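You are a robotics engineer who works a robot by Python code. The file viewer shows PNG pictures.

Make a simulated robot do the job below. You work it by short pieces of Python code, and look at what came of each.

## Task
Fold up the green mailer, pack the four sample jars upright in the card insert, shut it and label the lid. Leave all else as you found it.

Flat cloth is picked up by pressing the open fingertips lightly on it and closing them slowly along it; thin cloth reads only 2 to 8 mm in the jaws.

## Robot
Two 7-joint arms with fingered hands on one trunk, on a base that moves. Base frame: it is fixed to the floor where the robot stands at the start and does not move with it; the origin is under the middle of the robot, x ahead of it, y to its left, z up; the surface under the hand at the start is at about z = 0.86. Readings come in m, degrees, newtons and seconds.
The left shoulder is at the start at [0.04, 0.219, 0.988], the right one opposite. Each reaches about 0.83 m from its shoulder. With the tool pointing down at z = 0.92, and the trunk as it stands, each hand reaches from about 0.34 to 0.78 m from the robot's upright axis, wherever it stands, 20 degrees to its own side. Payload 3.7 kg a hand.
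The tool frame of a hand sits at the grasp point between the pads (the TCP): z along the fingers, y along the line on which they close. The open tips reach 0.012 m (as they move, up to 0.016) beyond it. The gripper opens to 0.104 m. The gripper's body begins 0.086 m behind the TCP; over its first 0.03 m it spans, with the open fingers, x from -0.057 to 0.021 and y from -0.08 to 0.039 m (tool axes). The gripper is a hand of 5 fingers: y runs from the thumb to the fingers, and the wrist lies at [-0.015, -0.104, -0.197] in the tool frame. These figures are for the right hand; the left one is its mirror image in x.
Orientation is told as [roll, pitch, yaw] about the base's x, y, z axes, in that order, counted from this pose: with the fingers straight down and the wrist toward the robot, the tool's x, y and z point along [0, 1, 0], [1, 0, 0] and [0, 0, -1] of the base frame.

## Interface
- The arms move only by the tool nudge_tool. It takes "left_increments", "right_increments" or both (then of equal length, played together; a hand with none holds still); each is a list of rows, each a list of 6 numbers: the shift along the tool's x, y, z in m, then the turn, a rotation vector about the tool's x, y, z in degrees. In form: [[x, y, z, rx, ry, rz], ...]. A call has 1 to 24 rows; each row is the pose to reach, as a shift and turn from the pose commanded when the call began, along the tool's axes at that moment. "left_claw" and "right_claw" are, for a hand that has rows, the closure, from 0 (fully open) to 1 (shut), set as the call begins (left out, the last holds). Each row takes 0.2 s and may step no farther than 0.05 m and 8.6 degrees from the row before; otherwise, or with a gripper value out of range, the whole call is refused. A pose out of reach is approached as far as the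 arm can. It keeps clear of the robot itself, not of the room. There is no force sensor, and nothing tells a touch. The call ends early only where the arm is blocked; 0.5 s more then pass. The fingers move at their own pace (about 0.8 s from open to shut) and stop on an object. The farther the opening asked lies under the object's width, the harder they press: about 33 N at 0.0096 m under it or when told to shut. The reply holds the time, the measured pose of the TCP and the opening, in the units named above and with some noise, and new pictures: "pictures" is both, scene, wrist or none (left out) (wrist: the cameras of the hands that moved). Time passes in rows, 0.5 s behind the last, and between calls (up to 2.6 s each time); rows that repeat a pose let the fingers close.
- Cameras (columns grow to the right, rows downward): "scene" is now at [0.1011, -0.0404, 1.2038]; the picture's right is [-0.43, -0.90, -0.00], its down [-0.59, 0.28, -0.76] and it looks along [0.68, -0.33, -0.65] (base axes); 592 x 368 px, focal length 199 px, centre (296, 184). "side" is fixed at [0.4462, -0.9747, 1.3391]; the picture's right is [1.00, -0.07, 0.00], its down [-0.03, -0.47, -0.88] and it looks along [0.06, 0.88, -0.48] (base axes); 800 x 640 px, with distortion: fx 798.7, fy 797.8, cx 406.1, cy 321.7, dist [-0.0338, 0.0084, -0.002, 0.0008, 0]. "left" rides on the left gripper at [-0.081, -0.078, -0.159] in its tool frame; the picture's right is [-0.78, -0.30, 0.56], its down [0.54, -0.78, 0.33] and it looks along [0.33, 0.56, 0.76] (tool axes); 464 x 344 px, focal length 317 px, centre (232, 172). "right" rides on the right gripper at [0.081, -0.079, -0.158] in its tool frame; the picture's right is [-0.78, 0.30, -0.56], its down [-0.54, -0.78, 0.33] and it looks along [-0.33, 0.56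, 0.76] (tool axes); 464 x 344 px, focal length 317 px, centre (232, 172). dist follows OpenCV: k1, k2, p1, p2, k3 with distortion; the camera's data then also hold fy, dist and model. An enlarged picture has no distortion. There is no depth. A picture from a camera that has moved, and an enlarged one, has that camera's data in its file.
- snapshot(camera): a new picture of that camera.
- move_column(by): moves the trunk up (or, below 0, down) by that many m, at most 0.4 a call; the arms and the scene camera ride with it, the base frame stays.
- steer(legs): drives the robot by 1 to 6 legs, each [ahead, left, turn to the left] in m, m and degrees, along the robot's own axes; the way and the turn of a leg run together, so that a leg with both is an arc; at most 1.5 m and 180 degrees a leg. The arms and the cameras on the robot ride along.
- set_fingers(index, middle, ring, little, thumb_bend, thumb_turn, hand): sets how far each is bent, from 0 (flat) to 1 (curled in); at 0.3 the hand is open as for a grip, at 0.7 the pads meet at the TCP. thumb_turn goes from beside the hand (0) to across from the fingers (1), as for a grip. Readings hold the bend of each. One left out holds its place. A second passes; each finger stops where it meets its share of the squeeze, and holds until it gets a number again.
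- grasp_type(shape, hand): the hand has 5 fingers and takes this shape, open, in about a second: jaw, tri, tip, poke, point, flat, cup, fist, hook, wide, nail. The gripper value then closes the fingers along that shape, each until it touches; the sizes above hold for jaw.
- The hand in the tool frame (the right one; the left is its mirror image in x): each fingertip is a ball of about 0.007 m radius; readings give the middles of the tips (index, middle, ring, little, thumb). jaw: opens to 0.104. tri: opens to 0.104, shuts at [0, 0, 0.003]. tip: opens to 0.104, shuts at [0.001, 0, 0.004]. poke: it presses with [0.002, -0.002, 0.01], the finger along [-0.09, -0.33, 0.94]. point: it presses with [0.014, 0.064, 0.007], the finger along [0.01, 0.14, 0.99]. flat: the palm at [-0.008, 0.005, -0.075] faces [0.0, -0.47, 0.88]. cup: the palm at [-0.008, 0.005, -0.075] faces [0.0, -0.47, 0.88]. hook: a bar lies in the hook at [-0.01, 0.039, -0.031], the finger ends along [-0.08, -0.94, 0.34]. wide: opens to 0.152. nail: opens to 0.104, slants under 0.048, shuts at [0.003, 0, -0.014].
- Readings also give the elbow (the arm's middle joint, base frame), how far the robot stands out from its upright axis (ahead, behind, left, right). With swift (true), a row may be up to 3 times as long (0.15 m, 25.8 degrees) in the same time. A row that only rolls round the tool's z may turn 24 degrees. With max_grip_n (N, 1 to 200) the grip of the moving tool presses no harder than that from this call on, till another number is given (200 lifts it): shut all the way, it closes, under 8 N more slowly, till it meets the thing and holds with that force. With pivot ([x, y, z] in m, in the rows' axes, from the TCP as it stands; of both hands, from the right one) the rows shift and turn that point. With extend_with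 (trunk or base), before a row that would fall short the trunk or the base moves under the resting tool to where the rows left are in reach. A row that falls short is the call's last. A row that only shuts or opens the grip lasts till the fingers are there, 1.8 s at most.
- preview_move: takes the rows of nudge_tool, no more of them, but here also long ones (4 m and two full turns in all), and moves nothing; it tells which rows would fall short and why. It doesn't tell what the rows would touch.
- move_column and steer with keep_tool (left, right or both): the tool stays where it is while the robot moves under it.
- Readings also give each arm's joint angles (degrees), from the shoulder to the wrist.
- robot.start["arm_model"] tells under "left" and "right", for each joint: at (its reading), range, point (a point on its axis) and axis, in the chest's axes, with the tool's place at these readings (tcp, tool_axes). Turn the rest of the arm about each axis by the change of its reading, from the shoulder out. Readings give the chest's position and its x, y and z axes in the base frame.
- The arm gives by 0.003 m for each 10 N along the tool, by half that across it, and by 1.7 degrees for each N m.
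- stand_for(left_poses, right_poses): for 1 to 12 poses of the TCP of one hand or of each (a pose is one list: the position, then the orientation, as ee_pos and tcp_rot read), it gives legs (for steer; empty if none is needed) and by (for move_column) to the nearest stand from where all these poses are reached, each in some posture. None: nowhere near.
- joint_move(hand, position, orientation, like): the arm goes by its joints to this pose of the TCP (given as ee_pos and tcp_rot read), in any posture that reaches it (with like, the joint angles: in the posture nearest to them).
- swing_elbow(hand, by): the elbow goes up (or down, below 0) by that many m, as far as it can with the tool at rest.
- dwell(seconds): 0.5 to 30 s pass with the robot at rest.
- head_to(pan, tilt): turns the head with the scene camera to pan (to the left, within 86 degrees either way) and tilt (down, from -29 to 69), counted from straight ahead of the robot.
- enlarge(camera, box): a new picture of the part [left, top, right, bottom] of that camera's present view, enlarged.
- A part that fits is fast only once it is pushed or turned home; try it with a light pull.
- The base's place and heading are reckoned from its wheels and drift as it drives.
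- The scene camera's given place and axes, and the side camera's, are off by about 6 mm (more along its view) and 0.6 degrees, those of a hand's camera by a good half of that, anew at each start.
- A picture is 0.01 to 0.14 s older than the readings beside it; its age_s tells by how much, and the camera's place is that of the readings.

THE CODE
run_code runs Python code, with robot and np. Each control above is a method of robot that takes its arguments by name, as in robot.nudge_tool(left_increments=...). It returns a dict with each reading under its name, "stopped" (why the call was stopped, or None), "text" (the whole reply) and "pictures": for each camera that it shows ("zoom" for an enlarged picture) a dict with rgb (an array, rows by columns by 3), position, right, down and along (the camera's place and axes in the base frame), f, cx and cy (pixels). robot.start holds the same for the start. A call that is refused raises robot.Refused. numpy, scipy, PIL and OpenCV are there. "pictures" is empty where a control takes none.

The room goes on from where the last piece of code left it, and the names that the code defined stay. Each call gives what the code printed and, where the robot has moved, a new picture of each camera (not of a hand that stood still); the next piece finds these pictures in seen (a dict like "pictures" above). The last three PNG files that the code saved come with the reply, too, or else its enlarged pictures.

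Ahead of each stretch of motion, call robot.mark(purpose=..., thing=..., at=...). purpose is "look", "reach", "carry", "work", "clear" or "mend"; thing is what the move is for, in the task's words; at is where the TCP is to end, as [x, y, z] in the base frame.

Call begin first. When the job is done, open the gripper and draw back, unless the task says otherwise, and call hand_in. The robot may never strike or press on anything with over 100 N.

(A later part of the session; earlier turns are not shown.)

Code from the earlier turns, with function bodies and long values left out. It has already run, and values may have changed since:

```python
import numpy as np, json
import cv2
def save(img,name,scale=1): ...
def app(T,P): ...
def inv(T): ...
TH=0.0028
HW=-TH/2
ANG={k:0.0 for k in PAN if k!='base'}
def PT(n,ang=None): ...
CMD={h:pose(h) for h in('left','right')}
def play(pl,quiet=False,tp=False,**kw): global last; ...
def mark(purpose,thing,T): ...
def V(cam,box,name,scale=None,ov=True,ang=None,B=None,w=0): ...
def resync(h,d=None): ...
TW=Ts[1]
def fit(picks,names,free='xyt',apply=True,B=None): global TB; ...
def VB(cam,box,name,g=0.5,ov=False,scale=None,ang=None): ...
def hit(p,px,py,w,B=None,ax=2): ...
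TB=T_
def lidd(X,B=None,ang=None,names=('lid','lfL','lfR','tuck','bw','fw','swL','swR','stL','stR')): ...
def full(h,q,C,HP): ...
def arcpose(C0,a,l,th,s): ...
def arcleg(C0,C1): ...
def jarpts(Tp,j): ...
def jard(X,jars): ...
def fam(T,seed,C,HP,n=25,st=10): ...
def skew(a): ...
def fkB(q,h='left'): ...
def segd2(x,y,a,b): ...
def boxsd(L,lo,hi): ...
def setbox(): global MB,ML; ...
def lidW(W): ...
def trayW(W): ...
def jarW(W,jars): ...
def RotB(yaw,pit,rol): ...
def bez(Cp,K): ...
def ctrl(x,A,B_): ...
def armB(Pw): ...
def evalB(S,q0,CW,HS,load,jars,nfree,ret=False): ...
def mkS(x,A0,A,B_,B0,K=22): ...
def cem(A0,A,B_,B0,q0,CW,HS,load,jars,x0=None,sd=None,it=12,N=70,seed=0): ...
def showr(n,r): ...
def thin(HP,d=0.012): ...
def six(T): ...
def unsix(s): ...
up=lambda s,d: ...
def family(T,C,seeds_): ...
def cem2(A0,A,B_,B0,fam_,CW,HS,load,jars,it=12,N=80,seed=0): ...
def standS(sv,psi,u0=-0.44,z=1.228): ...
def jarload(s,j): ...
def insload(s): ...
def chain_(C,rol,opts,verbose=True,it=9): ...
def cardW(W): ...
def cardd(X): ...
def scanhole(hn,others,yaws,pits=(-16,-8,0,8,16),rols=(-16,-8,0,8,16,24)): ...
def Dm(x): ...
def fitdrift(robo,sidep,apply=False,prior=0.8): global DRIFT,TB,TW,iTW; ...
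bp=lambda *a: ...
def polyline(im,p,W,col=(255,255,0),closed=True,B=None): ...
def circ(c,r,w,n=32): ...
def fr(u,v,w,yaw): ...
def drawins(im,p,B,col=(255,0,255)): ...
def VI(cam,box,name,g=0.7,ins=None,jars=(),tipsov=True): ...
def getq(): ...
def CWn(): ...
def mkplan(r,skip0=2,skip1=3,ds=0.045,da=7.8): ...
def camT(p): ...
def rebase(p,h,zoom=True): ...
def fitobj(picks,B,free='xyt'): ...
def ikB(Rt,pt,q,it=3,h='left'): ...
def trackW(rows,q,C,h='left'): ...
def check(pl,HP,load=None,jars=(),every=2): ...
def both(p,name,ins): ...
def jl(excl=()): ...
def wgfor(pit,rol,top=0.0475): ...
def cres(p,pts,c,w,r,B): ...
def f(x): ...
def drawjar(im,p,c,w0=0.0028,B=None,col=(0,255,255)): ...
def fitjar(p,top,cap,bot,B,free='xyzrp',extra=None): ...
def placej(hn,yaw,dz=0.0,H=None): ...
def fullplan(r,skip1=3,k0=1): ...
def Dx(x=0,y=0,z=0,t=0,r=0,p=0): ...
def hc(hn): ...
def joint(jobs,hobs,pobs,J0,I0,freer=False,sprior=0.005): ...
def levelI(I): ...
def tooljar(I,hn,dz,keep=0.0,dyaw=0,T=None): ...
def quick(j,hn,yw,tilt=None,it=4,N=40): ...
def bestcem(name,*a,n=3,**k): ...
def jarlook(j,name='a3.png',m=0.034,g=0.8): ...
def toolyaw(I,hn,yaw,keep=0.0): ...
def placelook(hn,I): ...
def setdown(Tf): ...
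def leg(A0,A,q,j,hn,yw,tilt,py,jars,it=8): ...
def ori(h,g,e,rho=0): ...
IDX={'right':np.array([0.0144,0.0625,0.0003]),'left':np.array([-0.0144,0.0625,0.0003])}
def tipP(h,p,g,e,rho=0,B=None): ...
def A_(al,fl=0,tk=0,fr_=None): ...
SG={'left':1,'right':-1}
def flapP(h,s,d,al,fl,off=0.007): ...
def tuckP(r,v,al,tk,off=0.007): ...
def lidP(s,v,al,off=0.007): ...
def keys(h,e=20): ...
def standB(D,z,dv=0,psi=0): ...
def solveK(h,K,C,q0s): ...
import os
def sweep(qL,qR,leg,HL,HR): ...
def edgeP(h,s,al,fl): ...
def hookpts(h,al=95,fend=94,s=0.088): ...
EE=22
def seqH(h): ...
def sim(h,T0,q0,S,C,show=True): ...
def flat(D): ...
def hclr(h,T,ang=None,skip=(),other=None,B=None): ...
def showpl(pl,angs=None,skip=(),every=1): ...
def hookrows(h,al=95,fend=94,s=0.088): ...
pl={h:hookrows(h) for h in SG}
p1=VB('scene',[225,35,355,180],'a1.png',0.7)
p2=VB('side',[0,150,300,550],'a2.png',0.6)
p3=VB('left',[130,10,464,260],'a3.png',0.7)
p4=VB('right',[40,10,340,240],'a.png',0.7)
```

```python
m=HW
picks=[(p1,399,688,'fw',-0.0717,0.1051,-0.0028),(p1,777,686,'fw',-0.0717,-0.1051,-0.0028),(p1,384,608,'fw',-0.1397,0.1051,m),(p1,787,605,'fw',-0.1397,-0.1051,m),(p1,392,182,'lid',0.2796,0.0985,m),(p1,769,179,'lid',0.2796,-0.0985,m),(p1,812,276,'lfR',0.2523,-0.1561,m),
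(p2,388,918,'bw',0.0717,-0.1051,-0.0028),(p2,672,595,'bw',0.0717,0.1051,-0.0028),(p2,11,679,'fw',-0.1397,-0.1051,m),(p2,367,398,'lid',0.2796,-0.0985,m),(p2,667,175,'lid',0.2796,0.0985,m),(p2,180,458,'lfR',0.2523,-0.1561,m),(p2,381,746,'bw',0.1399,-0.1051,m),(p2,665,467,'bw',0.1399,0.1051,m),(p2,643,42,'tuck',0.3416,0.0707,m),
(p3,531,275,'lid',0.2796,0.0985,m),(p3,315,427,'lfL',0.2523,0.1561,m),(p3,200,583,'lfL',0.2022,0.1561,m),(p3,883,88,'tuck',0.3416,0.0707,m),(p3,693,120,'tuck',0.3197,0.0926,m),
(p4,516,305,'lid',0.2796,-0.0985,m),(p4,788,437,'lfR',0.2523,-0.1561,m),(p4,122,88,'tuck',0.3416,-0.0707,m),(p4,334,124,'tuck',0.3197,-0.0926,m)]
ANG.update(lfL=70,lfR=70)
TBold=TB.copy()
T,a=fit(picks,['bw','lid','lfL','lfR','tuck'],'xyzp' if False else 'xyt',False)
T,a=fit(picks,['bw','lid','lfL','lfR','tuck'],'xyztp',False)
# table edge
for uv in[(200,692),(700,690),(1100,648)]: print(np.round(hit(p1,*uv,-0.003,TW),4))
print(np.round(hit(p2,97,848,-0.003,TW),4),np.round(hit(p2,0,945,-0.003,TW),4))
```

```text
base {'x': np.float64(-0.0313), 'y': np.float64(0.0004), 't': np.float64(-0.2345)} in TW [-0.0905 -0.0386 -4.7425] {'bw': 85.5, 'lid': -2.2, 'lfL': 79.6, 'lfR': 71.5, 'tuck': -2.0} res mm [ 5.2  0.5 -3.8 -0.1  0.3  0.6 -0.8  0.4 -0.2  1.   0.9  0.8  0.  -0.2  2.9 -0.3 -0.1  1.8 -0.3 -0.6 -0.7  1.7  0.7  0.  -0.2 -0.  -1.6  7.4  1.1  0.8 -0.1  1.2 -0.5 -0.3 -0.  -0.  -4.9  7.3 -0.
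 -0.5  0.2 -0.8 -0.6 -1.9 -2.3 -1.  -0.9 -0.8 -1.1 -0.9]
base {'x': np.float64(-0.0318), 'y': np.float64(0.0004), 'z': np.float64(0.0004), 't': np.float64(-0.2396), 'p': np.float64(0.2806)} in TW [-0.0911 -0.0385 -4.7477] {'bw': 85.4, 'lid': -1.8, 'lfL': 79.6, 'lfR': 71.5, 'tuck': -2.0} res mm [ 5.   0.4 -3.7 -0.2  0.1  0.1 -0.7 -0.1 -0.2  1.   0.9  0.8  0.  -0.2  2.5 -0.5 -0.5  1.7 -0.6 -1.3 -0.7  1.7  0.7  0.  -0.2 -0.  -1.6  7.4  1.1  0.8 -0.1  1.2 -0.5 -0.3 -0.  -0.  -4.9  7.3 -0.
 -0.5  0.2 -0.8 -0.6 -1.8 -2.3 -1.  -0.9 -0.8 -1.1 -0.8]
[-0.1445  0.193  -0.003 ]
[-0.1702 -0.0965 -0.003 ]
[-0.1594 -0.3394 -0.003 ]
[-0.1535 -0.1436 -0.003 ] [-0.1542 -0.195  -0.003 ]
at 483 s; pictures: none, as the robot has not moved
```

```python
T,a=fit(picks,['bw','lid','lfL','lfR','tuck'],'xyt',True);ANG.update(bw=85,lid=-1.7,tuck=0);setbox()
AL=95+1.7
pl={}
for h in SG:
    sg=SG[h];t0=app(inv(TB)@CMD[h],IDX[h]);t1=flapP(h,0.086,0.052,AL,32,0.012);print(h,np.round(t0,4),np.round(t1,4))
    pl[h]=[tipP(h,t0+(t1-t0)*[min(1,1.5*s),s,s],45+17*min(1,s*1.15),EE) for s in(0.08,0.25,0.45,0.67,0.88,1)]
showpl(pl,[A_(AL,f) for f in(72,64,55,44,34,32)],skip=())
mark('mend','lid flaps of the mailer',pl['right'][-1])
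r=play(pl,tp=True)
ANG.update(lfL=35,lfR=31)
p1=VB('scene',[215,35,365,180],'a1.png',0.7);p2=VB('side',[0,150,340,550],'a2.png',0.6);p3=VB('left',[130,10,464,260],'a3.png',0.7);p4=VB('right',[40,10,340,240],'a.png',0.7);save(cv2.resize(p1['rgb'],None,fx=2,fy=2,interpolation=cv2.INTER_CUBIC),'a1.png')
```

```text
base {'x': np.float64(-0.0313), 'y': np.float64(0.0004), 't': np.float64(-0.2345)} in TW [-0.0905 -0.0386 -4.7425] {'bw': 85.5, 'lid': -2.2, 'lfL': 79.6, 'lfR': 71.5, 'tuck': -2.0} res mm [ 5.2  0.5 -3.8 -0.1  0.3  0.6 -0.8  0.4 -0.2  1.   0.9  0.8  0.  -0.2  2.9 -0.3 -0.1  1.8 -0.3 -0.6 -0.7  1.7  0.7  0.  -0.2 -0.  -1.6  7.4  1.1  0.8 -0.1  1.2 -0.5 -0.3 -0.  -0.  -4.9  7.3 -0.
 -0.5  0.2 -0.8 -0.6 -1.9 -2.3 -1.  -0.9 -0.8 -1.1 -0.9]
left [0.0715 0.1023 0.1541] [0.0716 0.1483 0.1538]
right [ 0.0724 -0.1025  0.1541] [ 0.0716 -0.1483  0.1538]
0 l [0.072 0.106 0.154] mg19 J6 -68 lfL:index3-5 lid:index3+10 | r [ 0.072 -0.106  0.154] mg28 J6 -76 lfR:index3-4 lid:index3+10 | 
1 l [0.072 0.114 0.154] mg21 J6 -62 lfL:index3-0 lid:index3+15 | r [ 0.072 -0.114  0.154] mg27 J6 -73 lfR:index3+0 lid:index3+15 | 
2 l [0.072 0.123 0.154] mg23 J6 -54 lfL:thumb3+2 lid:index3+23 | r [ 0.072 -0.123  0.154] mg26 J6 -69 lfR:thumb3+2 lid:index3+23 | 
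3 l [0.072 0.133 0.154] mg27 J6 -45 lfL:index2+2 lid:index3+32 | r [ 0.072 -0.133  0.154] mg27 J6 -65 lfR:index2+2 lid:index3+32 | 
4 l [0.072 0.143 0.154] mg29 J6 -36 lfL:index2+1 lid:index3+41 | r [ 0.072 -0.143  0.154] mg28 J6 -61 lfR:index2+1 lid:index3+41 | 
5 l [0.072 0.148 0.154] mg29 J6 -36 lfL:index3+4 lid:index3+46 | r [ 0.072 -0.148  0.154] mg28 J6 -61 lfR:index3+4 lid:index3+46 | 
{'left': array([ 77,  60, -82, 115,  24, -36, 140]), 'right': array([ 34,  29, -22, 116,  29, -61,  93])}
t=484.8 stop=None chest z 1.101
 left [0.0132 0.1215 0.1427] rpy [-68.3   0.2  28. ] err(mm,deg) [-0.6 -2.5  2.1] [-0.4  0.   0. ] gap 0.0002 point q [ 76.  60. -80. 116.  24. -36. 139.] elb [-0.36  0.46  0.2 ]
    bend [0.29, 1.0, 1.0, 1.0, 0.99, 0.87] tips(tool) [[-0.0133, 0.0626, -0.0006], [0.01, -0.0076, -0.057], [0.0248, -0.0101, -0.0631], [0.0367, -0.0098, -0.0673], [-0.0174, 0.0317, -0.0268]]
    tips(box) [[0.0705, 0.147, 0.1551], [-0.0201, 0.1679, 0.1545], [-0.0276, 0.1766, 0.143], [-0.0312, 0.184, 0.1335], [0.0326, 0.1527, 0.1687]]
 right [ 0.0125 -0.1232  0.1392] rpy [ 68.    0.1 -27.8] err(mm,deg) [-1.3  0.7 -1.4] [0.  0.1 0.2] gap 0.0960 point q [ 34.  30. -22. 117.  30. -61.  93.] elb [-0.35 -0.39  0.02]
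    bend [0.29, 1.0, 1.0, 1.0, 0.99, 0.87] tips(tool) [[0.0138, 0.062, 0.0008], [-0.01, -0.0072, -0.0575], [-0.025, -0.0086, -0.0619], [-0.0367, -0.0102, -0.0669], [0.0179, 0.0308, -0.0262]]
    tips(box) [[0.0701, -0.1469, 0.1516], [-0.0205, -0.1704, 0.1515], [-0.0263, -0.1783, 0.1392], [-0.0319, -0.1855, 0.1302], [0.0316, -0.1532, 0.1656]]
at 485 s; pictures: scene, right, left, side, a3.png, a.png, a1.png
```

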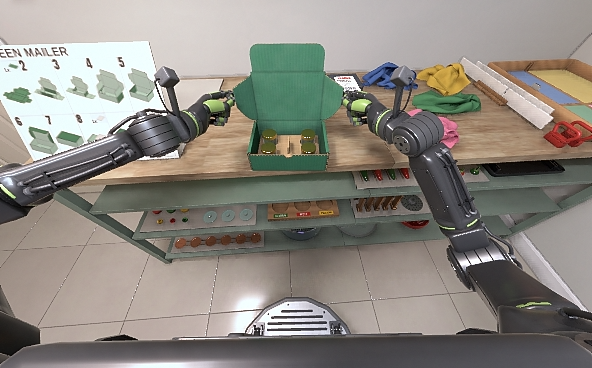

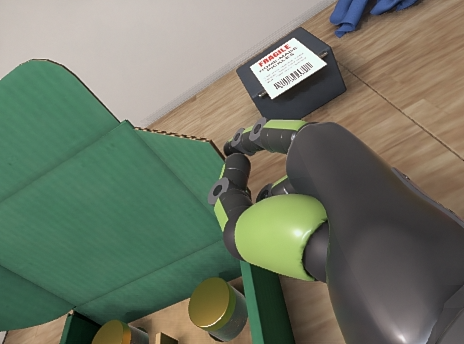

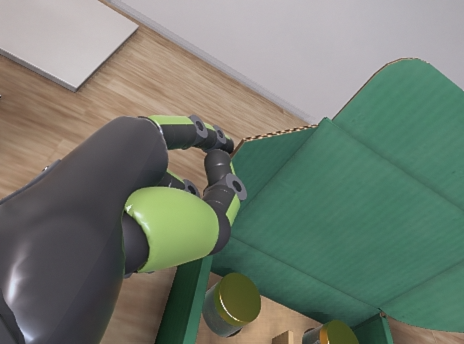

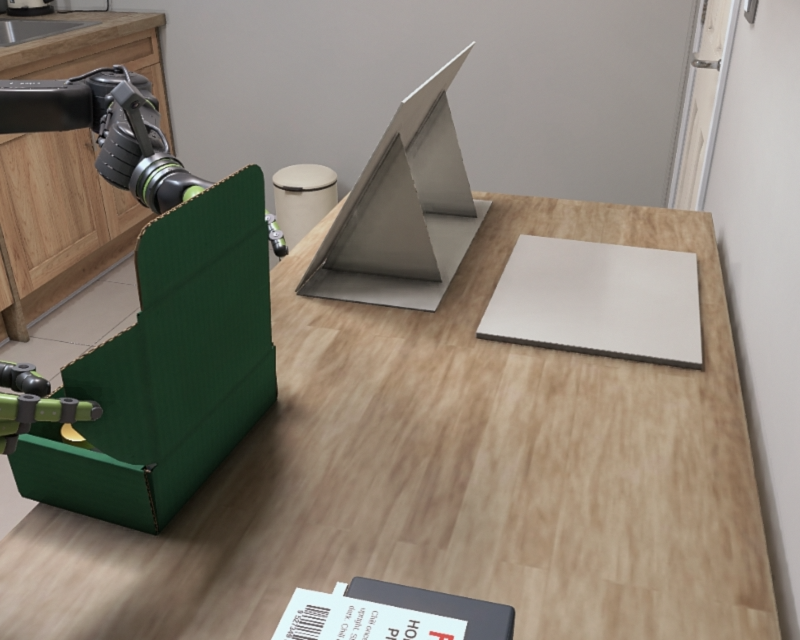

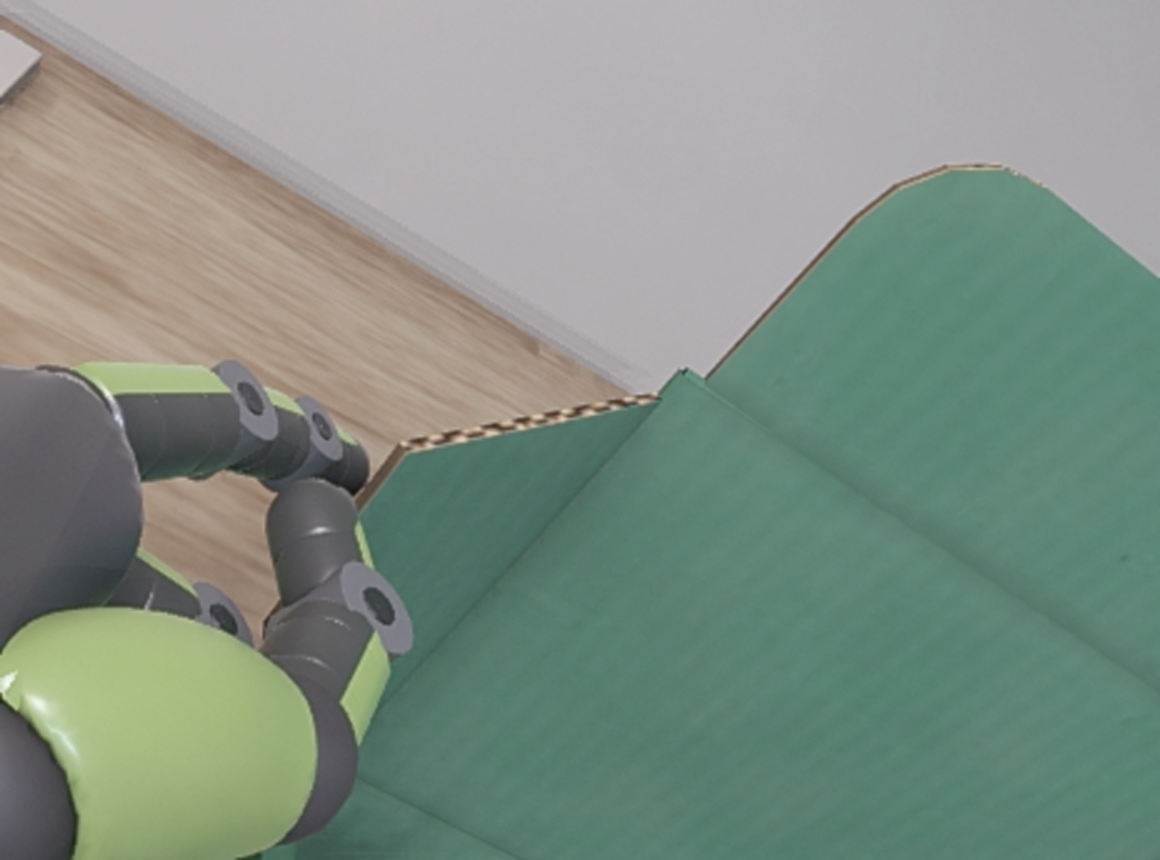

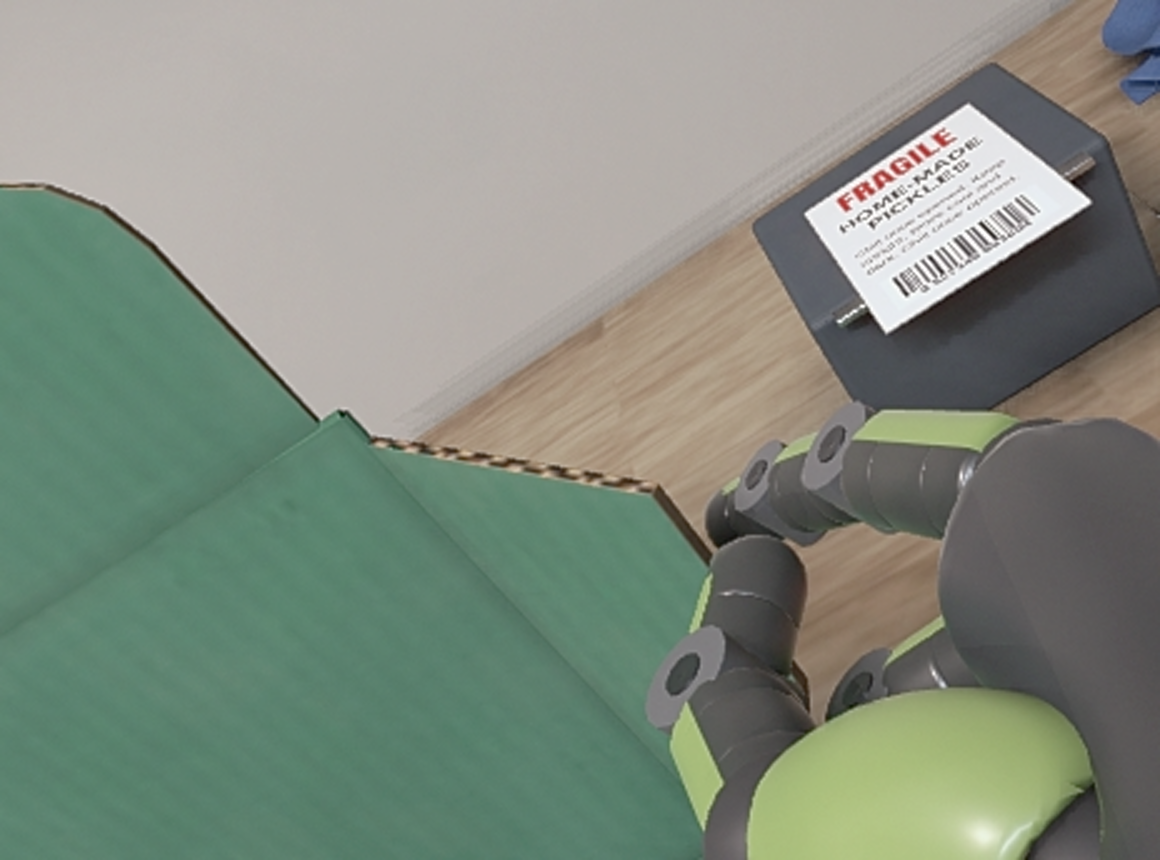

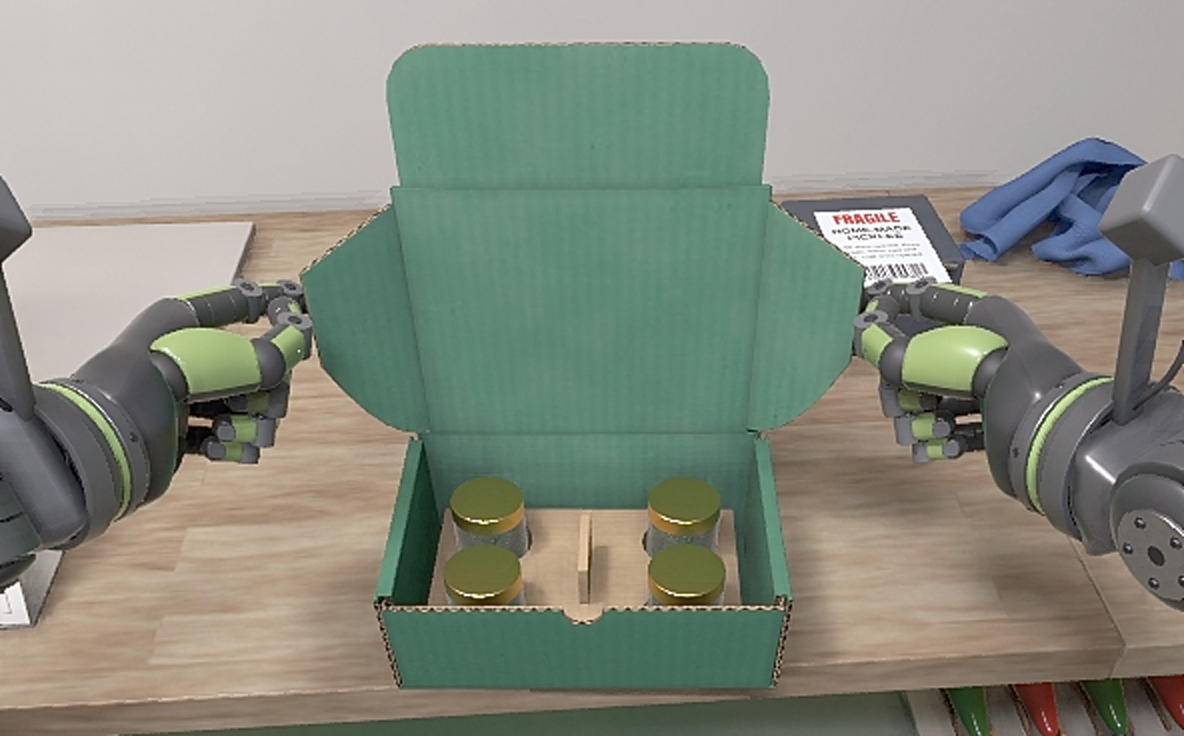

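```python
save(cv2.resize(p2['rgb'],None,fx=1.5,fy=1.5,interpolation=cv2.INTER_CUBIC),'a2.png')
picks=[(p1,384,608,'fw',-0.1397,0.1051,m),(p1,787,605,'fw',-0.1397,-0.1051,m),(p1,391,186,'lid',0.2796,0.0985,m),(p1,771,185,'lid',0.2796,-0.0985,m),(p1,301,273,'lfL',0.2523,0.1561,m),(p1,865,268,'lfR',0.2523,-0.1561,m),
(p3,686,370,'lid',0.2796,0.0985,m),(p3,401,446,'lfL',0.2523,0.1561,m),(p3,1047,188,'tuck',0.3416,0.0707,m),(p3,852,222,'tuck',0.3197,0.0926,m),(p3,660,397,'lfL',0.2729,0.0971,m),
(p4,343,411,'lid',0.2796,-0.0985,m),(p4,655,487,'lfR',0.2523,-0.1561,m),(p4,152,246,'tuck',0.3197,-0.0926,m),(p4,372,438,'lfR',0.2729,-0.0971,m)]
T,a=fit(picks,['lid','lfL','lfR'],'xy',False)
# each hand's own view, referred to its commanded pose
for h,p,pk,fn in(('left',p3,picks[6:11],'lfL'),('right',p4,picks[11:],'lfR')):
    q=rebase(p,h);T2,a2=fit([(q,)+k[1:] for k in pk],[fn,'lid'],'yz',False)
    L=app(inv(T2@PT(fn,a2)),app(CMD[h],IDX[h]));print(h,'tip on flap: s %.4f d %.4f off %.4f'%(L[0]-0.1399,abs(L[1])-0.0971,HW-TH/2-L[2]))
```

```text
base {'x': np.float64(0.0009), 'y': np.float64(0.0002)} in TW [-0.0897 -0.0384 -4.7425] {'lid': 2.8, 'lfL': 37.2, 'lfR': 35.0} res mm [ 0.2  0.4 -1.4  0.1 -1.4  2.8  0.3  1.6 -1.   2.4 -0.5  1.5 -0.6 -0.7  0.4 -0.2  1.2 -1.   1.8 -0.9  1.2 -0.5  1.3 -1.5  0.4 -0.5  0.1 -1.2 -0.5 -0.8]
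base {'y': np.float64(0.0018), 'z': np.float64(0.0001)} in TW [-0.0904 -0.0368 -4.7425] {'lfL': 36.3, 'lid': 2.2} res mm [-1.2  0.2 -0.1  0.  -0.3 -0.4  0.7 -0.1  0.6  0.4]
left tip on flap: s 0.0868 d 0.0459 off 0.0195
base {'y': np.float64(0.0004), 'z': np.float64(0.0014)} in TW [-0.0905 -0.0382 -4.7425] {'lfR': 34.5, 'lid': 1.6} res mm [ 0.9 -0.2  0.   0.  -0.  -0.3 -0.9  0.6]
right tip on flap: s 0.0854 d 0.0488 off 0.0186
at 485 s; pictures: a2.png
```

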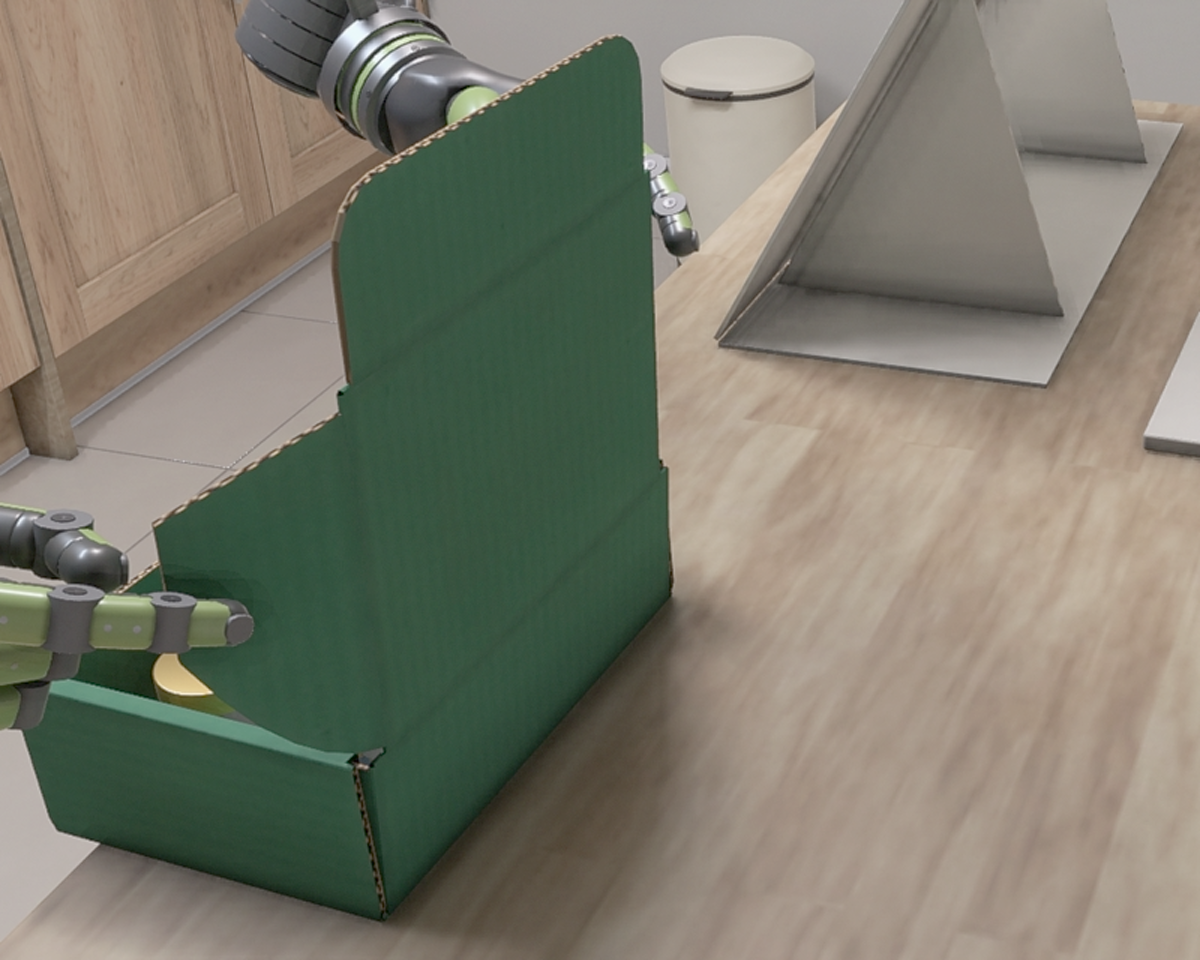

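```python
resync('left',[0,-1.8,0]);resync('right',[0,-0.4,-1.4])
ANG.update(lid=2.3,lfL=36,lfR=35);AL=92.7
FS=[(35,0.0525,0.0095),(41,0.052,0.007),(51,0.051,0.007),(62,0.0495,0.007),(73,0.048,0.007),(84,0.0465,0.007),(92,0.0455,0.007),(96,0.045,0.007)]
pl={h:[tipP(h,flapP(h,0.086,d,AL,f,o)+np.array([0.003,0,-0.001])*(f-35)/61,63-14*max(0,f-41)/55,EE) for f,d,o in FS] for h in SG}
showpl(pl,[A_(AL,f) for f,_,_ in FS],skip=('index3',))
mark('work','lid flaps of the mailer',pl['right'][-1])
r=play(pl,tp=True)
ANG.update(lfL=94,lfR=94)
def look4(sb=[215,35,365,180],db=[0,150,340,550],ov=True):
    p3=VB('left',[130,10,464,260],'a.png',0.7,ov);p4=VB('right',[40,10,340,240],'a3.png',0.7,ov);p1=VB('scene',sb,'a1.png',0.7,ov);p2=VB('side',db,'a2.png',0.6,ov);return p1,p2,p3,p4
p1,p2,p3,p4=look4()
```

```text
0 l [0.061 0.146 0.153] mg27 J6 -36 lfL:index2+5 lid:index2+62 | r [ 0.061 -0.146  0.153] mg26 J6 -61 lfR:index2+5 lid:index2+62 | 
1 l [0.054 0.142 0.154] mg25 J6 -37 lfL:index2+4 lid:index2+61 | r [ 0.054 -0.142  0.154] mg24 J6 -62 lfR:index2+4 lid:index2+61 | 
2 l [0.048 0.136 0.154] mg23 J6 -44 lfL:index2+5 lid:index2+59 | r [ 0.048 -0.136  0.154] mg22 J6 -65 lfR:index2+5 lid:index2+59 | 
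3 l [0.043 0.128 0.154] mg20 J6 -51 lfL:index2+6 lid:index2+57 | r [ 0.043 -0.128  0.154] mg20 J6 -69 lfR:index2+6 lid:index2+57 | 
4 l [0.04  0.119 0.154] mg19 J6 -58 lfL:index2+7 stL:little1+52 | r [ 0.04  -0.119  0.154] mg19 J6 -72 lfR:index2+7 stR:little1+51 | 
5 l [0.039 0.11  0.154] mg19 J6 -64 lfL:index2+8 stL:little1+45 | r [ 0.039 -0.11   0.154] mg20 J6 -76 lfR:index2+8 stR:little1+45 | 
6 l [0.039 0.104 0.154] mg19 J6 -69 lfL:index2+9 stL:little1+42 | r [ 0.039 -0.104  0.154] mg20 J6 -78 lfR:index2+9 stR:little1+42 | 
7 l [0.039 0.101 0.154] mg19 J6 -71 lfL:index2+10 stL:little1+41 | r [ 0.039 -0.101  0.154] mg20 J6 -78 lfR:index2+10 stR:little1+41 | 
{'left': array([ 69,  45, -74, 125,  10, -71, 150]), 'right': array([ 34,  15, -32, 124,  -1, -78, 107])}
t=486.9 stop=None chest z 1.101
 left [-0.0125  0.0649  0.1437] rpy [-68.2   0.1  41.3] err(mm,deg) [-0.8  0.8  3.4] [-0.2 -0.1  0.3] gap 0.0002 point q [ 73.  46. -77. 125.  11. -71. 153.] elb [-0.3   0.42  0.17]
    bend [0.29, 1.0, 1.0, 1.0, 0.99, 0.87] tips(tool) [[-0.0143, 0.0627, 0.0], [0.01, -0.0076, -0.057], [0.0248, -0.0101, -0.0631], [0.0367, -0.0098, -0.0673], [-0.0174, 0.0317, -0.0268]]
    tips(box) [[0.0381, 0.1023, 0.1569], [-0.0556, 0.1024, 0.1556], [-0.0649, 0.1091, 0.1441], [-0.0701, 0.1156, 0.1346], [-0.0008, 0.0997, 0.1697]]
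 right [-0.0133 -0.0622  0.1413] rpy [ 68.2  -0.1 -41.2] err(mm,deg) [-1.5  1.8  1. ] [ 0.1 -0.2 -0.2] gap 0.0000 point q [ 34.  14. -32. 124.  -2. -79. 108.] elb [-0.34 -0.31 -0.01]
    bend [0.28, 1.0, 1.0, 1.0, 0.99, 0.87] tips(tool) [[0.0142, 0.0632, -0.0001], [-0.01, -0.0072, -0.0575], [-0.025, -0.0086, -0.0619], [-0.0367, -0.0102, -0.0669], [0.0179, 0.0308, -0.0262]]
    tips(box) [[0.0377, -0.1, 0.1546], [-0.0563, -0.1004, 0.1534], [-0.0637, -0.1068, 0.1411], [-0.0708, -0.1125, 0.132], [-0.0018, -0.0958, 0.1677]]
at 487 s; pictures: scene, right, left, side, a3.png, a1.png, a2.png
```

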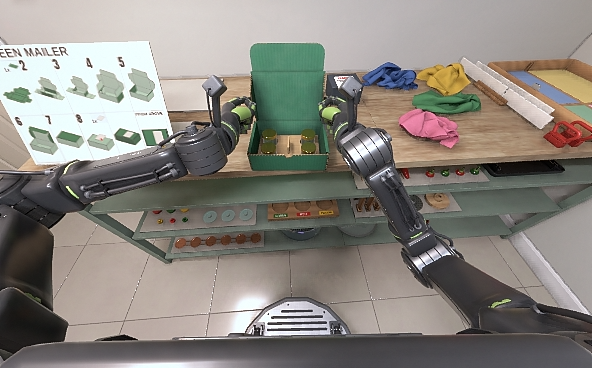

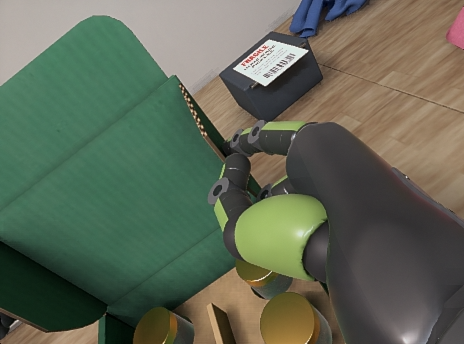

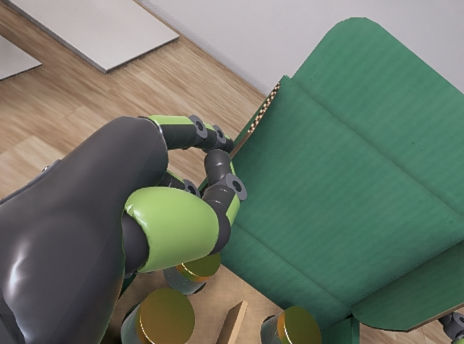

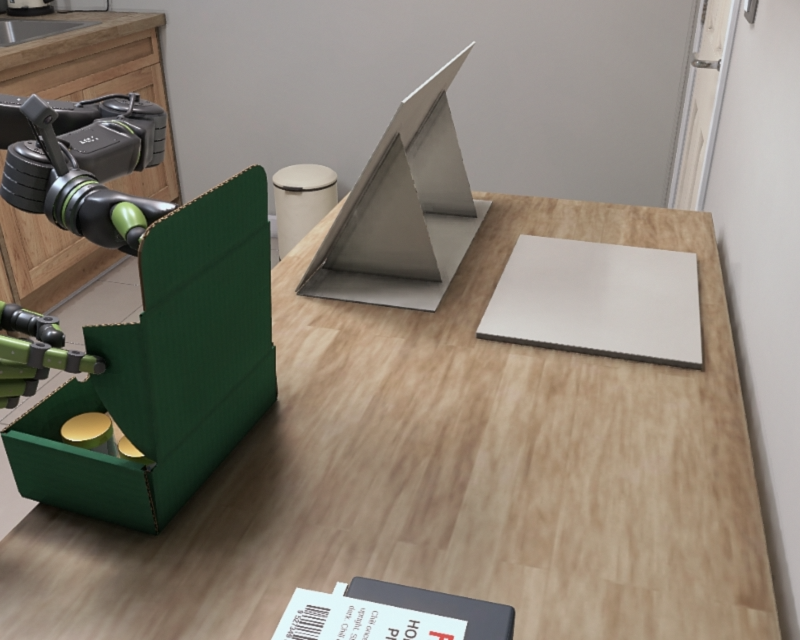

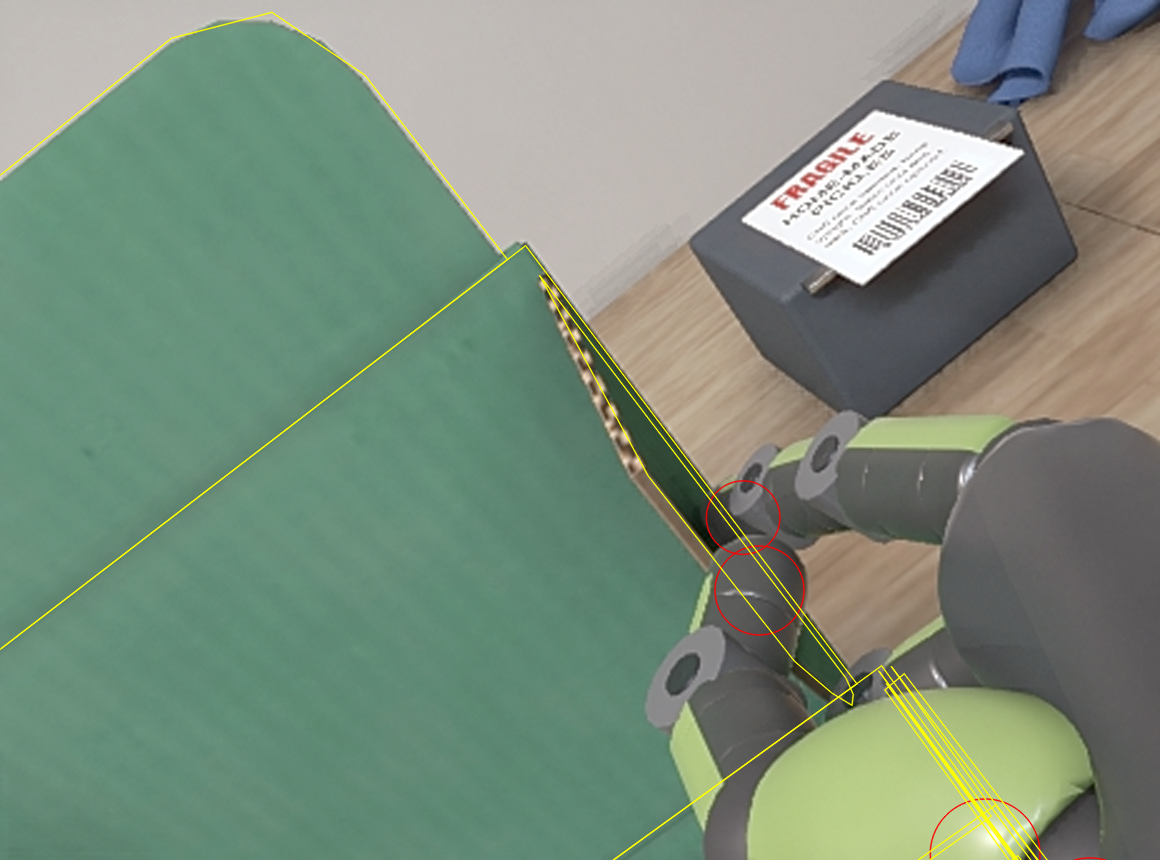

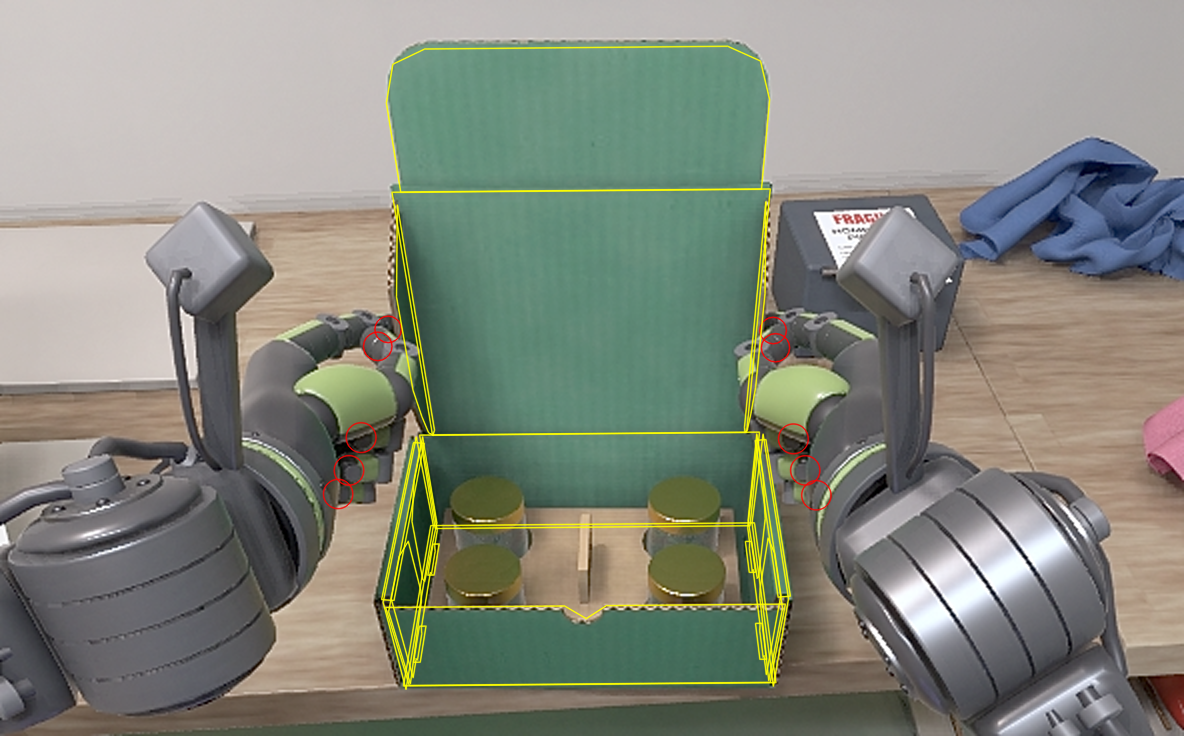

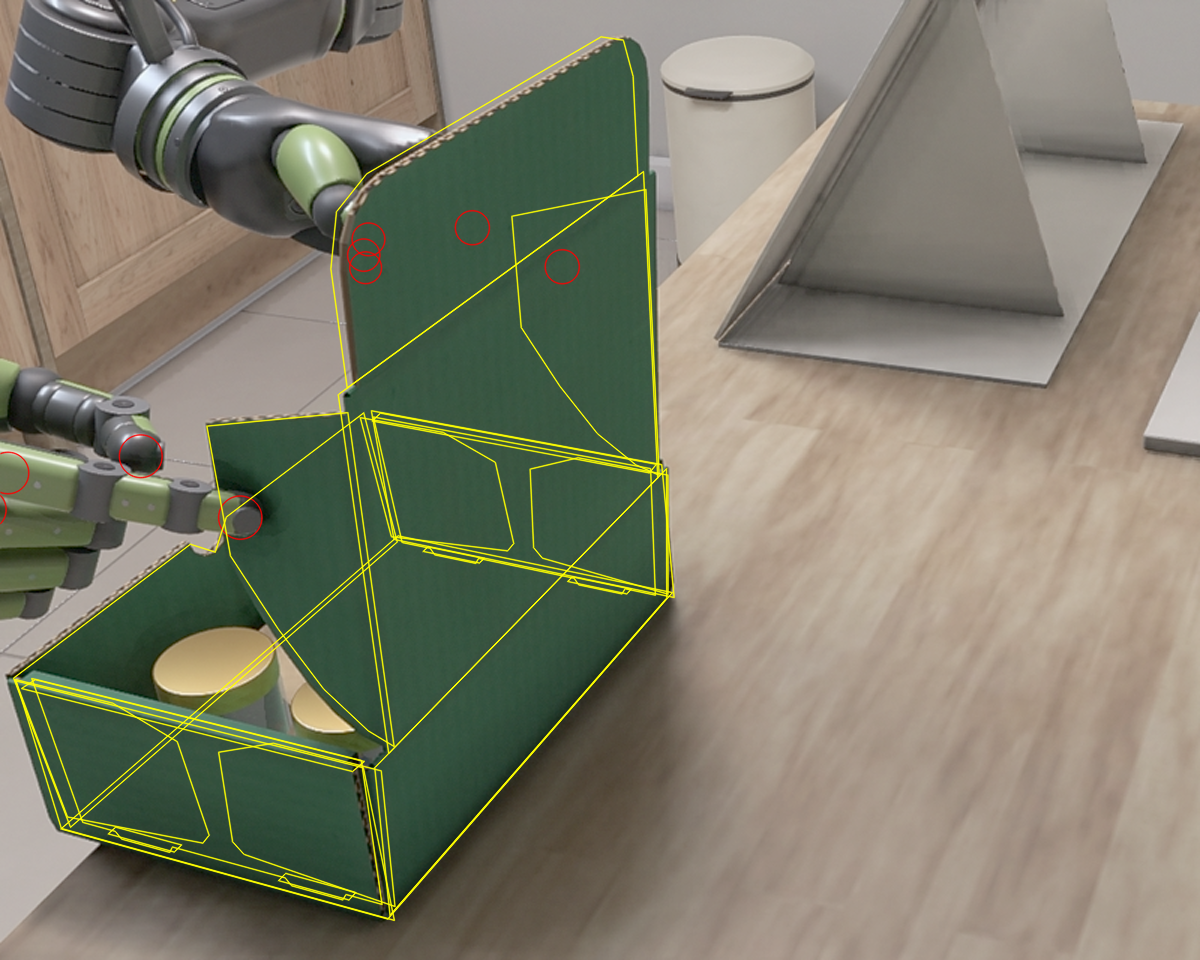

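```python
AS=[90,84,76,68,60,53,49,47]
for g1,e1,r1 in[(49,22,0),(55,22,25),(58,18,35),(55,12,20),(60,25,40)]:
    pl={h:[tipP(h,flapP(h,0.086-0.003*t,0.047-0.001*t,al,95.5),49+(g1-49)*t,EE+(e1-EE)*t,r1*t) for al in AS for t in[(93-al)/46]] for h in SG}
    print(g1,e1,r1);showpl(pl,[A_(al,95.5) for al in AS],skip=('index3','index2'),every=4)
```

```text
49 22 0
0 l [0.03  0.101 0.152] mg17 J6 -72 lfL:thumb3+21 stL:little1+40 | r [ 0.03  -0.101  0.152] mg19 J6 -79 lfR:thumb3+21 stR:little1+40 | 
4 l [-0.005  0.101  0.116] mg12 J6 -75 swL:little1+9 lfL:thumb3+9 | r [-0.005 -0.101  0.116] mg13 J6 -77 swR:little1+9 lfR:thumb3+9 | 
7 l [-0.013  0.101  0.095] mg11 J6 -74 fw:ring1-3 swL:ring1+0 | r [-0.013 -0.101  0.095] mg13 J6 -74 fw:ring1-3 swR:ring1+0 | 
{'left': array([ 59,  47, -78, 133,  -3, -74, 156]), 'right': array([ 21,  19, -36, 131, -10, -74, 112])}
55 22 25
0 l [0.03  0.101 0.152] mg17 J6 -70 lfL:thumb3+21 stL:little1+39 | r [ 0.03  -0.101  0.152] mg18 J6 -77 lfR:thumb3+21 stR:little1+39 | 
4 l [-0.005  0.101  0.116] mg15 J6 -55 swL:ring2+9 stL:ring2+10 | r [-0.005 -0.101  0.116] mg15 J6 -51 swR:ring2+9 stR:ring2+10 | 
7 l [-0.013  0.101  0.095] mg17 J6 -46 swL:middle2+3 stL:middle2+5 | r [-0.013 -0.101  0.095] mg18 J6 -38 swR:middle2+3 stR:middle2+5 | 
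{'left': array([ 53,  58, -83, 126, -32, -46, 155]), 'right': array([ 14,  35, -34, 126, -11, -38, 103])}
58 18 35
0 l [0.03  0.101 0.152] mg17 J6 -69 lfL:thumb3+22 stL:little1+38 | r [ 0.03  -0.101  0.152] mg18 J6 -76 lfR:thumb3+22 stR:little1+38 | 
4 l [-0.005  0.101  0.116] mg16 J6 -44 swL:middle2+9 stL:middle2+9 | r [-0.005 -0.101  0.116] mg19 J6 -36 swR:middle2+8 stR:middle2+9 | 
7 l [-0.013  0.101  0.095] mg9 J6 -29 swL:thumb2-1 stL:thumb2-1 | r [-0.013 -0.101  0.095] mg26 J6 -17 swR:thumb2-1 stR:thumb2-1 | 
{'left': array([ 34,  56, -63, 118, -56, -29, 163]), 'right': array([ 10,  35, -31, 118, -16, -17, 102])}
55 12 20
0 l [0.03  0.101 0.152] mg17 J6 -70 lfL:thumb3+21 stL:little1+38 | r [ 0.03  -0.101  0.152] mg18 J6 -77 lfR:thumb3+21 stR:little1+38 | 
4 l [-0.005  0.101  0.116] mg14 J6 -54 swL:ring2+1 stL:ring2+2 | r [-0.005 -0.101  0.116] mg17 J6 -46 swR:ring2+1 stR:ring2+2 | 
7 l [-0.013  0.101  0.095] mg10 J6 -44 swL:middle2-4 stL:middle2-1 | r [-0.013 -0.101  0.095] mg21 J6 -30 swR:middle2-4 stR:middle2-2 | 
{'left': array([ 36,  53, -67, 123, -42, -44, 162]), 'right': array([  8,  27, -30, 123, -20, -30, 112])}
60 25 40
0 l [0.03  0.101 0.152] mg17 J6 -69 lfL:thumb3+22 stL:little1+39 | r [ 0.03  -0.101  0.152] mg18 J6 -76 lfR:thumb3+22 stR:little1+39 | 
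4 l [-0.005  0.101  0.116] mg19 J6 -40 swL:middle2+14 stL:middle2+15 | r [-0.005 -0.101  0.116] mg19 J6 -36 swR:middle2+14 stR:middle2+15 | 
7 l [-0.013  0.101  0.095] mg14 J6 -24 swL:thumb2+5 stL:thumb2+5 | r [-0.013 -0.101  0.095] mg25 J6 -17 stR:thumb2+4 swR:thumb2+4 | 
{'left': array([ 42,  61, -69, 118, -52, -24, 158]), 'right': array([ 17,  44, -35, 119,  -5, -17,  94])}
at 487 s; pictures: none, as the robot has not moved
```

```python
for g1,e1,r1 in[(52,36,10),(55,38,20),(52,42,15),(48,40,20)]:
    pl={h:[tipP(h,flapP(h,0.086-0.003*t,0.047-0.001*t,al,95.5),49+(g1-49)*t,EE+(e1-EE)*t,r1*t) for al in AS for t in[(93-al)/46]] for h in SG}
    print(g1,e1,r1);showpl(pl,[A_(al,95.5) for al in AS],skip=('index3',),every=4)
```

```text
52 36 10
0 l [0.03  0.101 0.152] mg17 J6 -72 lfL:index2+10 stL:little1+41 | r [ 0.03  -0.101  0.152] mg19 J6 -80 lfR:index2+10 stR:little1+41 | 
4 l [-0.005  0.101  0.116] mg11 J6 -72 lfL:thumb3+9 stL:ring1+20 | r [-0.005 -0.101  0.116] mg13 J6 -81 lfR:thumb3+9 stR:ring1+20 | 
7 l [-0.013  0.101  0.095] mg11 J6 -70 lfL:thumb3+5 swL:ring1+9 | r [-0.013 -0.101  0.095] mg12 J6 -79 lfR:thumb3+5 swR:ring1+9 | 
{'left': array([ 71,  52, -86, 133,   8, -70, 141]), 'right': array([ 28,  26, -37, 132,   1, -79,  98])}
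55 38 20
0 l [0.03  0.101 0.152] mg17 J6 -71 lfL:index2+10 stL:little1+40 | r [ 0.03  -0.101  0.152] mg19 J6 -79 lfR:index2+10 stR:little1+40 | 
4 l [-0.005  0.101  0.116] mg12 J6 -63 lfL:index2+10 stL:ring1+22 | r [-0.005 -0.101  0.116] mg12 J6 -72 lfR:index2+10 stR:ring1+22 | 
7 l [-0.013  0.101  0.095] mg12 J6 -57 lfL:thumb3+9 swL:middle2+14 | r [-0.013 -0.101  0.095] mg12 J6 -66 lfR:thumb3+9 swR:middle2+14 | 
{'left': array([ 71,  58, -89, 132,   3, -57, 134]), 'right': array([ 27,  35, -37, 132,   7, -66,  92])}
52 42 15
0 l [0.03  0.101 0.152] mg17 J6 -72 lfL:index2+10 stL:little1+41 | r [ 0.03  -0.101  0.152] mg19 J6 -80 lfR:index2+10 stR:little1+41 | 
4 l [-0.005  0.101  0.116] mg12 J6 -71 lfL:thumb3+9 stL:ring1+23 | r [-0.005 -0.101  0.116] mg13 J6 -82 lfR:thumb3+9 stR:ring1+23 | 
7 l [-0.013  0.101  0.095] mg11 J6 -70 lfL:thumb3+5 swL:ring1+16 | r [-0.013 -0.101  0.095] mg12 J6 -82 lfR:thumb3+5 swR:ring1+15 | 
{'left': array([ 75,  53, -88, 133,  13, -70, 133]), 'right': array([ 31,  28, -38, 132,   5, -82,  93])}
48 40 20
0 l [0.03  0.101 0.152] mg17 J6 -72 lfL:index2+10 stL:little1+40 | r [ 0.03  -0.101  0.152] mg19 J6 -80 lfR:index2+10 stR:little1+40 | 
4 l [-0.005  0.101  0.116] mg11 J6 -73 lfL:index2+9 stL:ring1+20 | r [-0.005 -0.101  0.116] mg13 J6 -80 lfR:index2+9 stR:ring1+20 | 
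7 l [-0.013  0.101  0.095] mg11 J6 -71 lfL:thumb3+5 stL:middle1+12 | r [-0.013 -0.101  0.095] mg12 J6 -78 lfR:thumb3+5 stR:middle1+12 | 
{'left': array([ 72,  52, -89, 133,   4, -71, 135]), 'right': array([ 29,  29, -41, 132,  -1, -78,  94])}
at 487 s; pictures: none, as the robot has not moved
```

```python
g1,e1,r1=55,38,20
pl={h:[tipP(h,flapP(h,0.086-0.003*t,0.047-0.001*t,al,96),49+(g1-49)*t,EE+(e1-EE)*t,r1*t) for al in AS for t in[(93-al)/46]] for h in SG}
mark('work','lid of the mailer',pl['right'][-1])
r=play(pl,tp=True)
ANG.update(lid=48)
p1,p2,p3,p4=look4([215,70,365,190],[0,200,320,550])
```

```text
t=489.7 stop=None chest z 1.102
 left [-0.0711  0.0862  0.0691] rpy [-50.4 -15.4  22.5] err(mm,deg) [-1.6 -1.4  1. ] [-0.2  0.2  0.1] gap 0.0002 point q [ 70.  58. -88. 132.   3. -56. 133.] elb [-0.36  0.46  0.18]
    bend [0.29, 1.0, 1.0, 1.0, 0.99, 0.87] tips(tool) [[-0.0143, 0.0627, 0.0], [0.01, -0.0076, -0.057], [0.0248, -0.0101, -0.0631], [0.0367, -0.0098, -0.0673], [-0.0174, 0.0317, -0.0268]]
    tips(box) [[-0.0145, 0.0998, 0.0964], [-0.1042, 0.1269, 0.0947], [-0.11, 0.1398, 0.0868], [-0.1123, 0.1506, 0.0806], [-0.054, 0.1036, 0.1069]]
 right [-0.0698 -0.083   0.0687] rpy [ 50.2 -15.4 -22.3] err(mm,deg) [-0.2  4.6  0.6] [0.  0.2 0.1] gap 0.0000 point q [ 26.  33. -37. 132.   6. -67.  91.] elb [-0.39 -0.4   0.  ]
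    bend [0.29, 1.0, 1.0, 1.0, 0.99, 0.87] tips(tool) [[0.0142, 0.0632, -0.0001], [-0.01, -0.0072, -0.0575], [-0.025, -0.0086, -0.0619], [-0.0367, -0.0102, -0.0669], [0.0179, 0.0308, -0.0262]]
    tips(box) [[-0.0127, -0.0967, 0.0961], [-0.1026, -0.1243, 0.0949], [-0.1066, -0.1366, 0.0861], [-0.1109, -0.1471, 0.0801], [-0.0531, -0.0993, 0.1063]]
at 490 s; pictures: scene, right, left, side, a3.png, a1.png, a2.png
```

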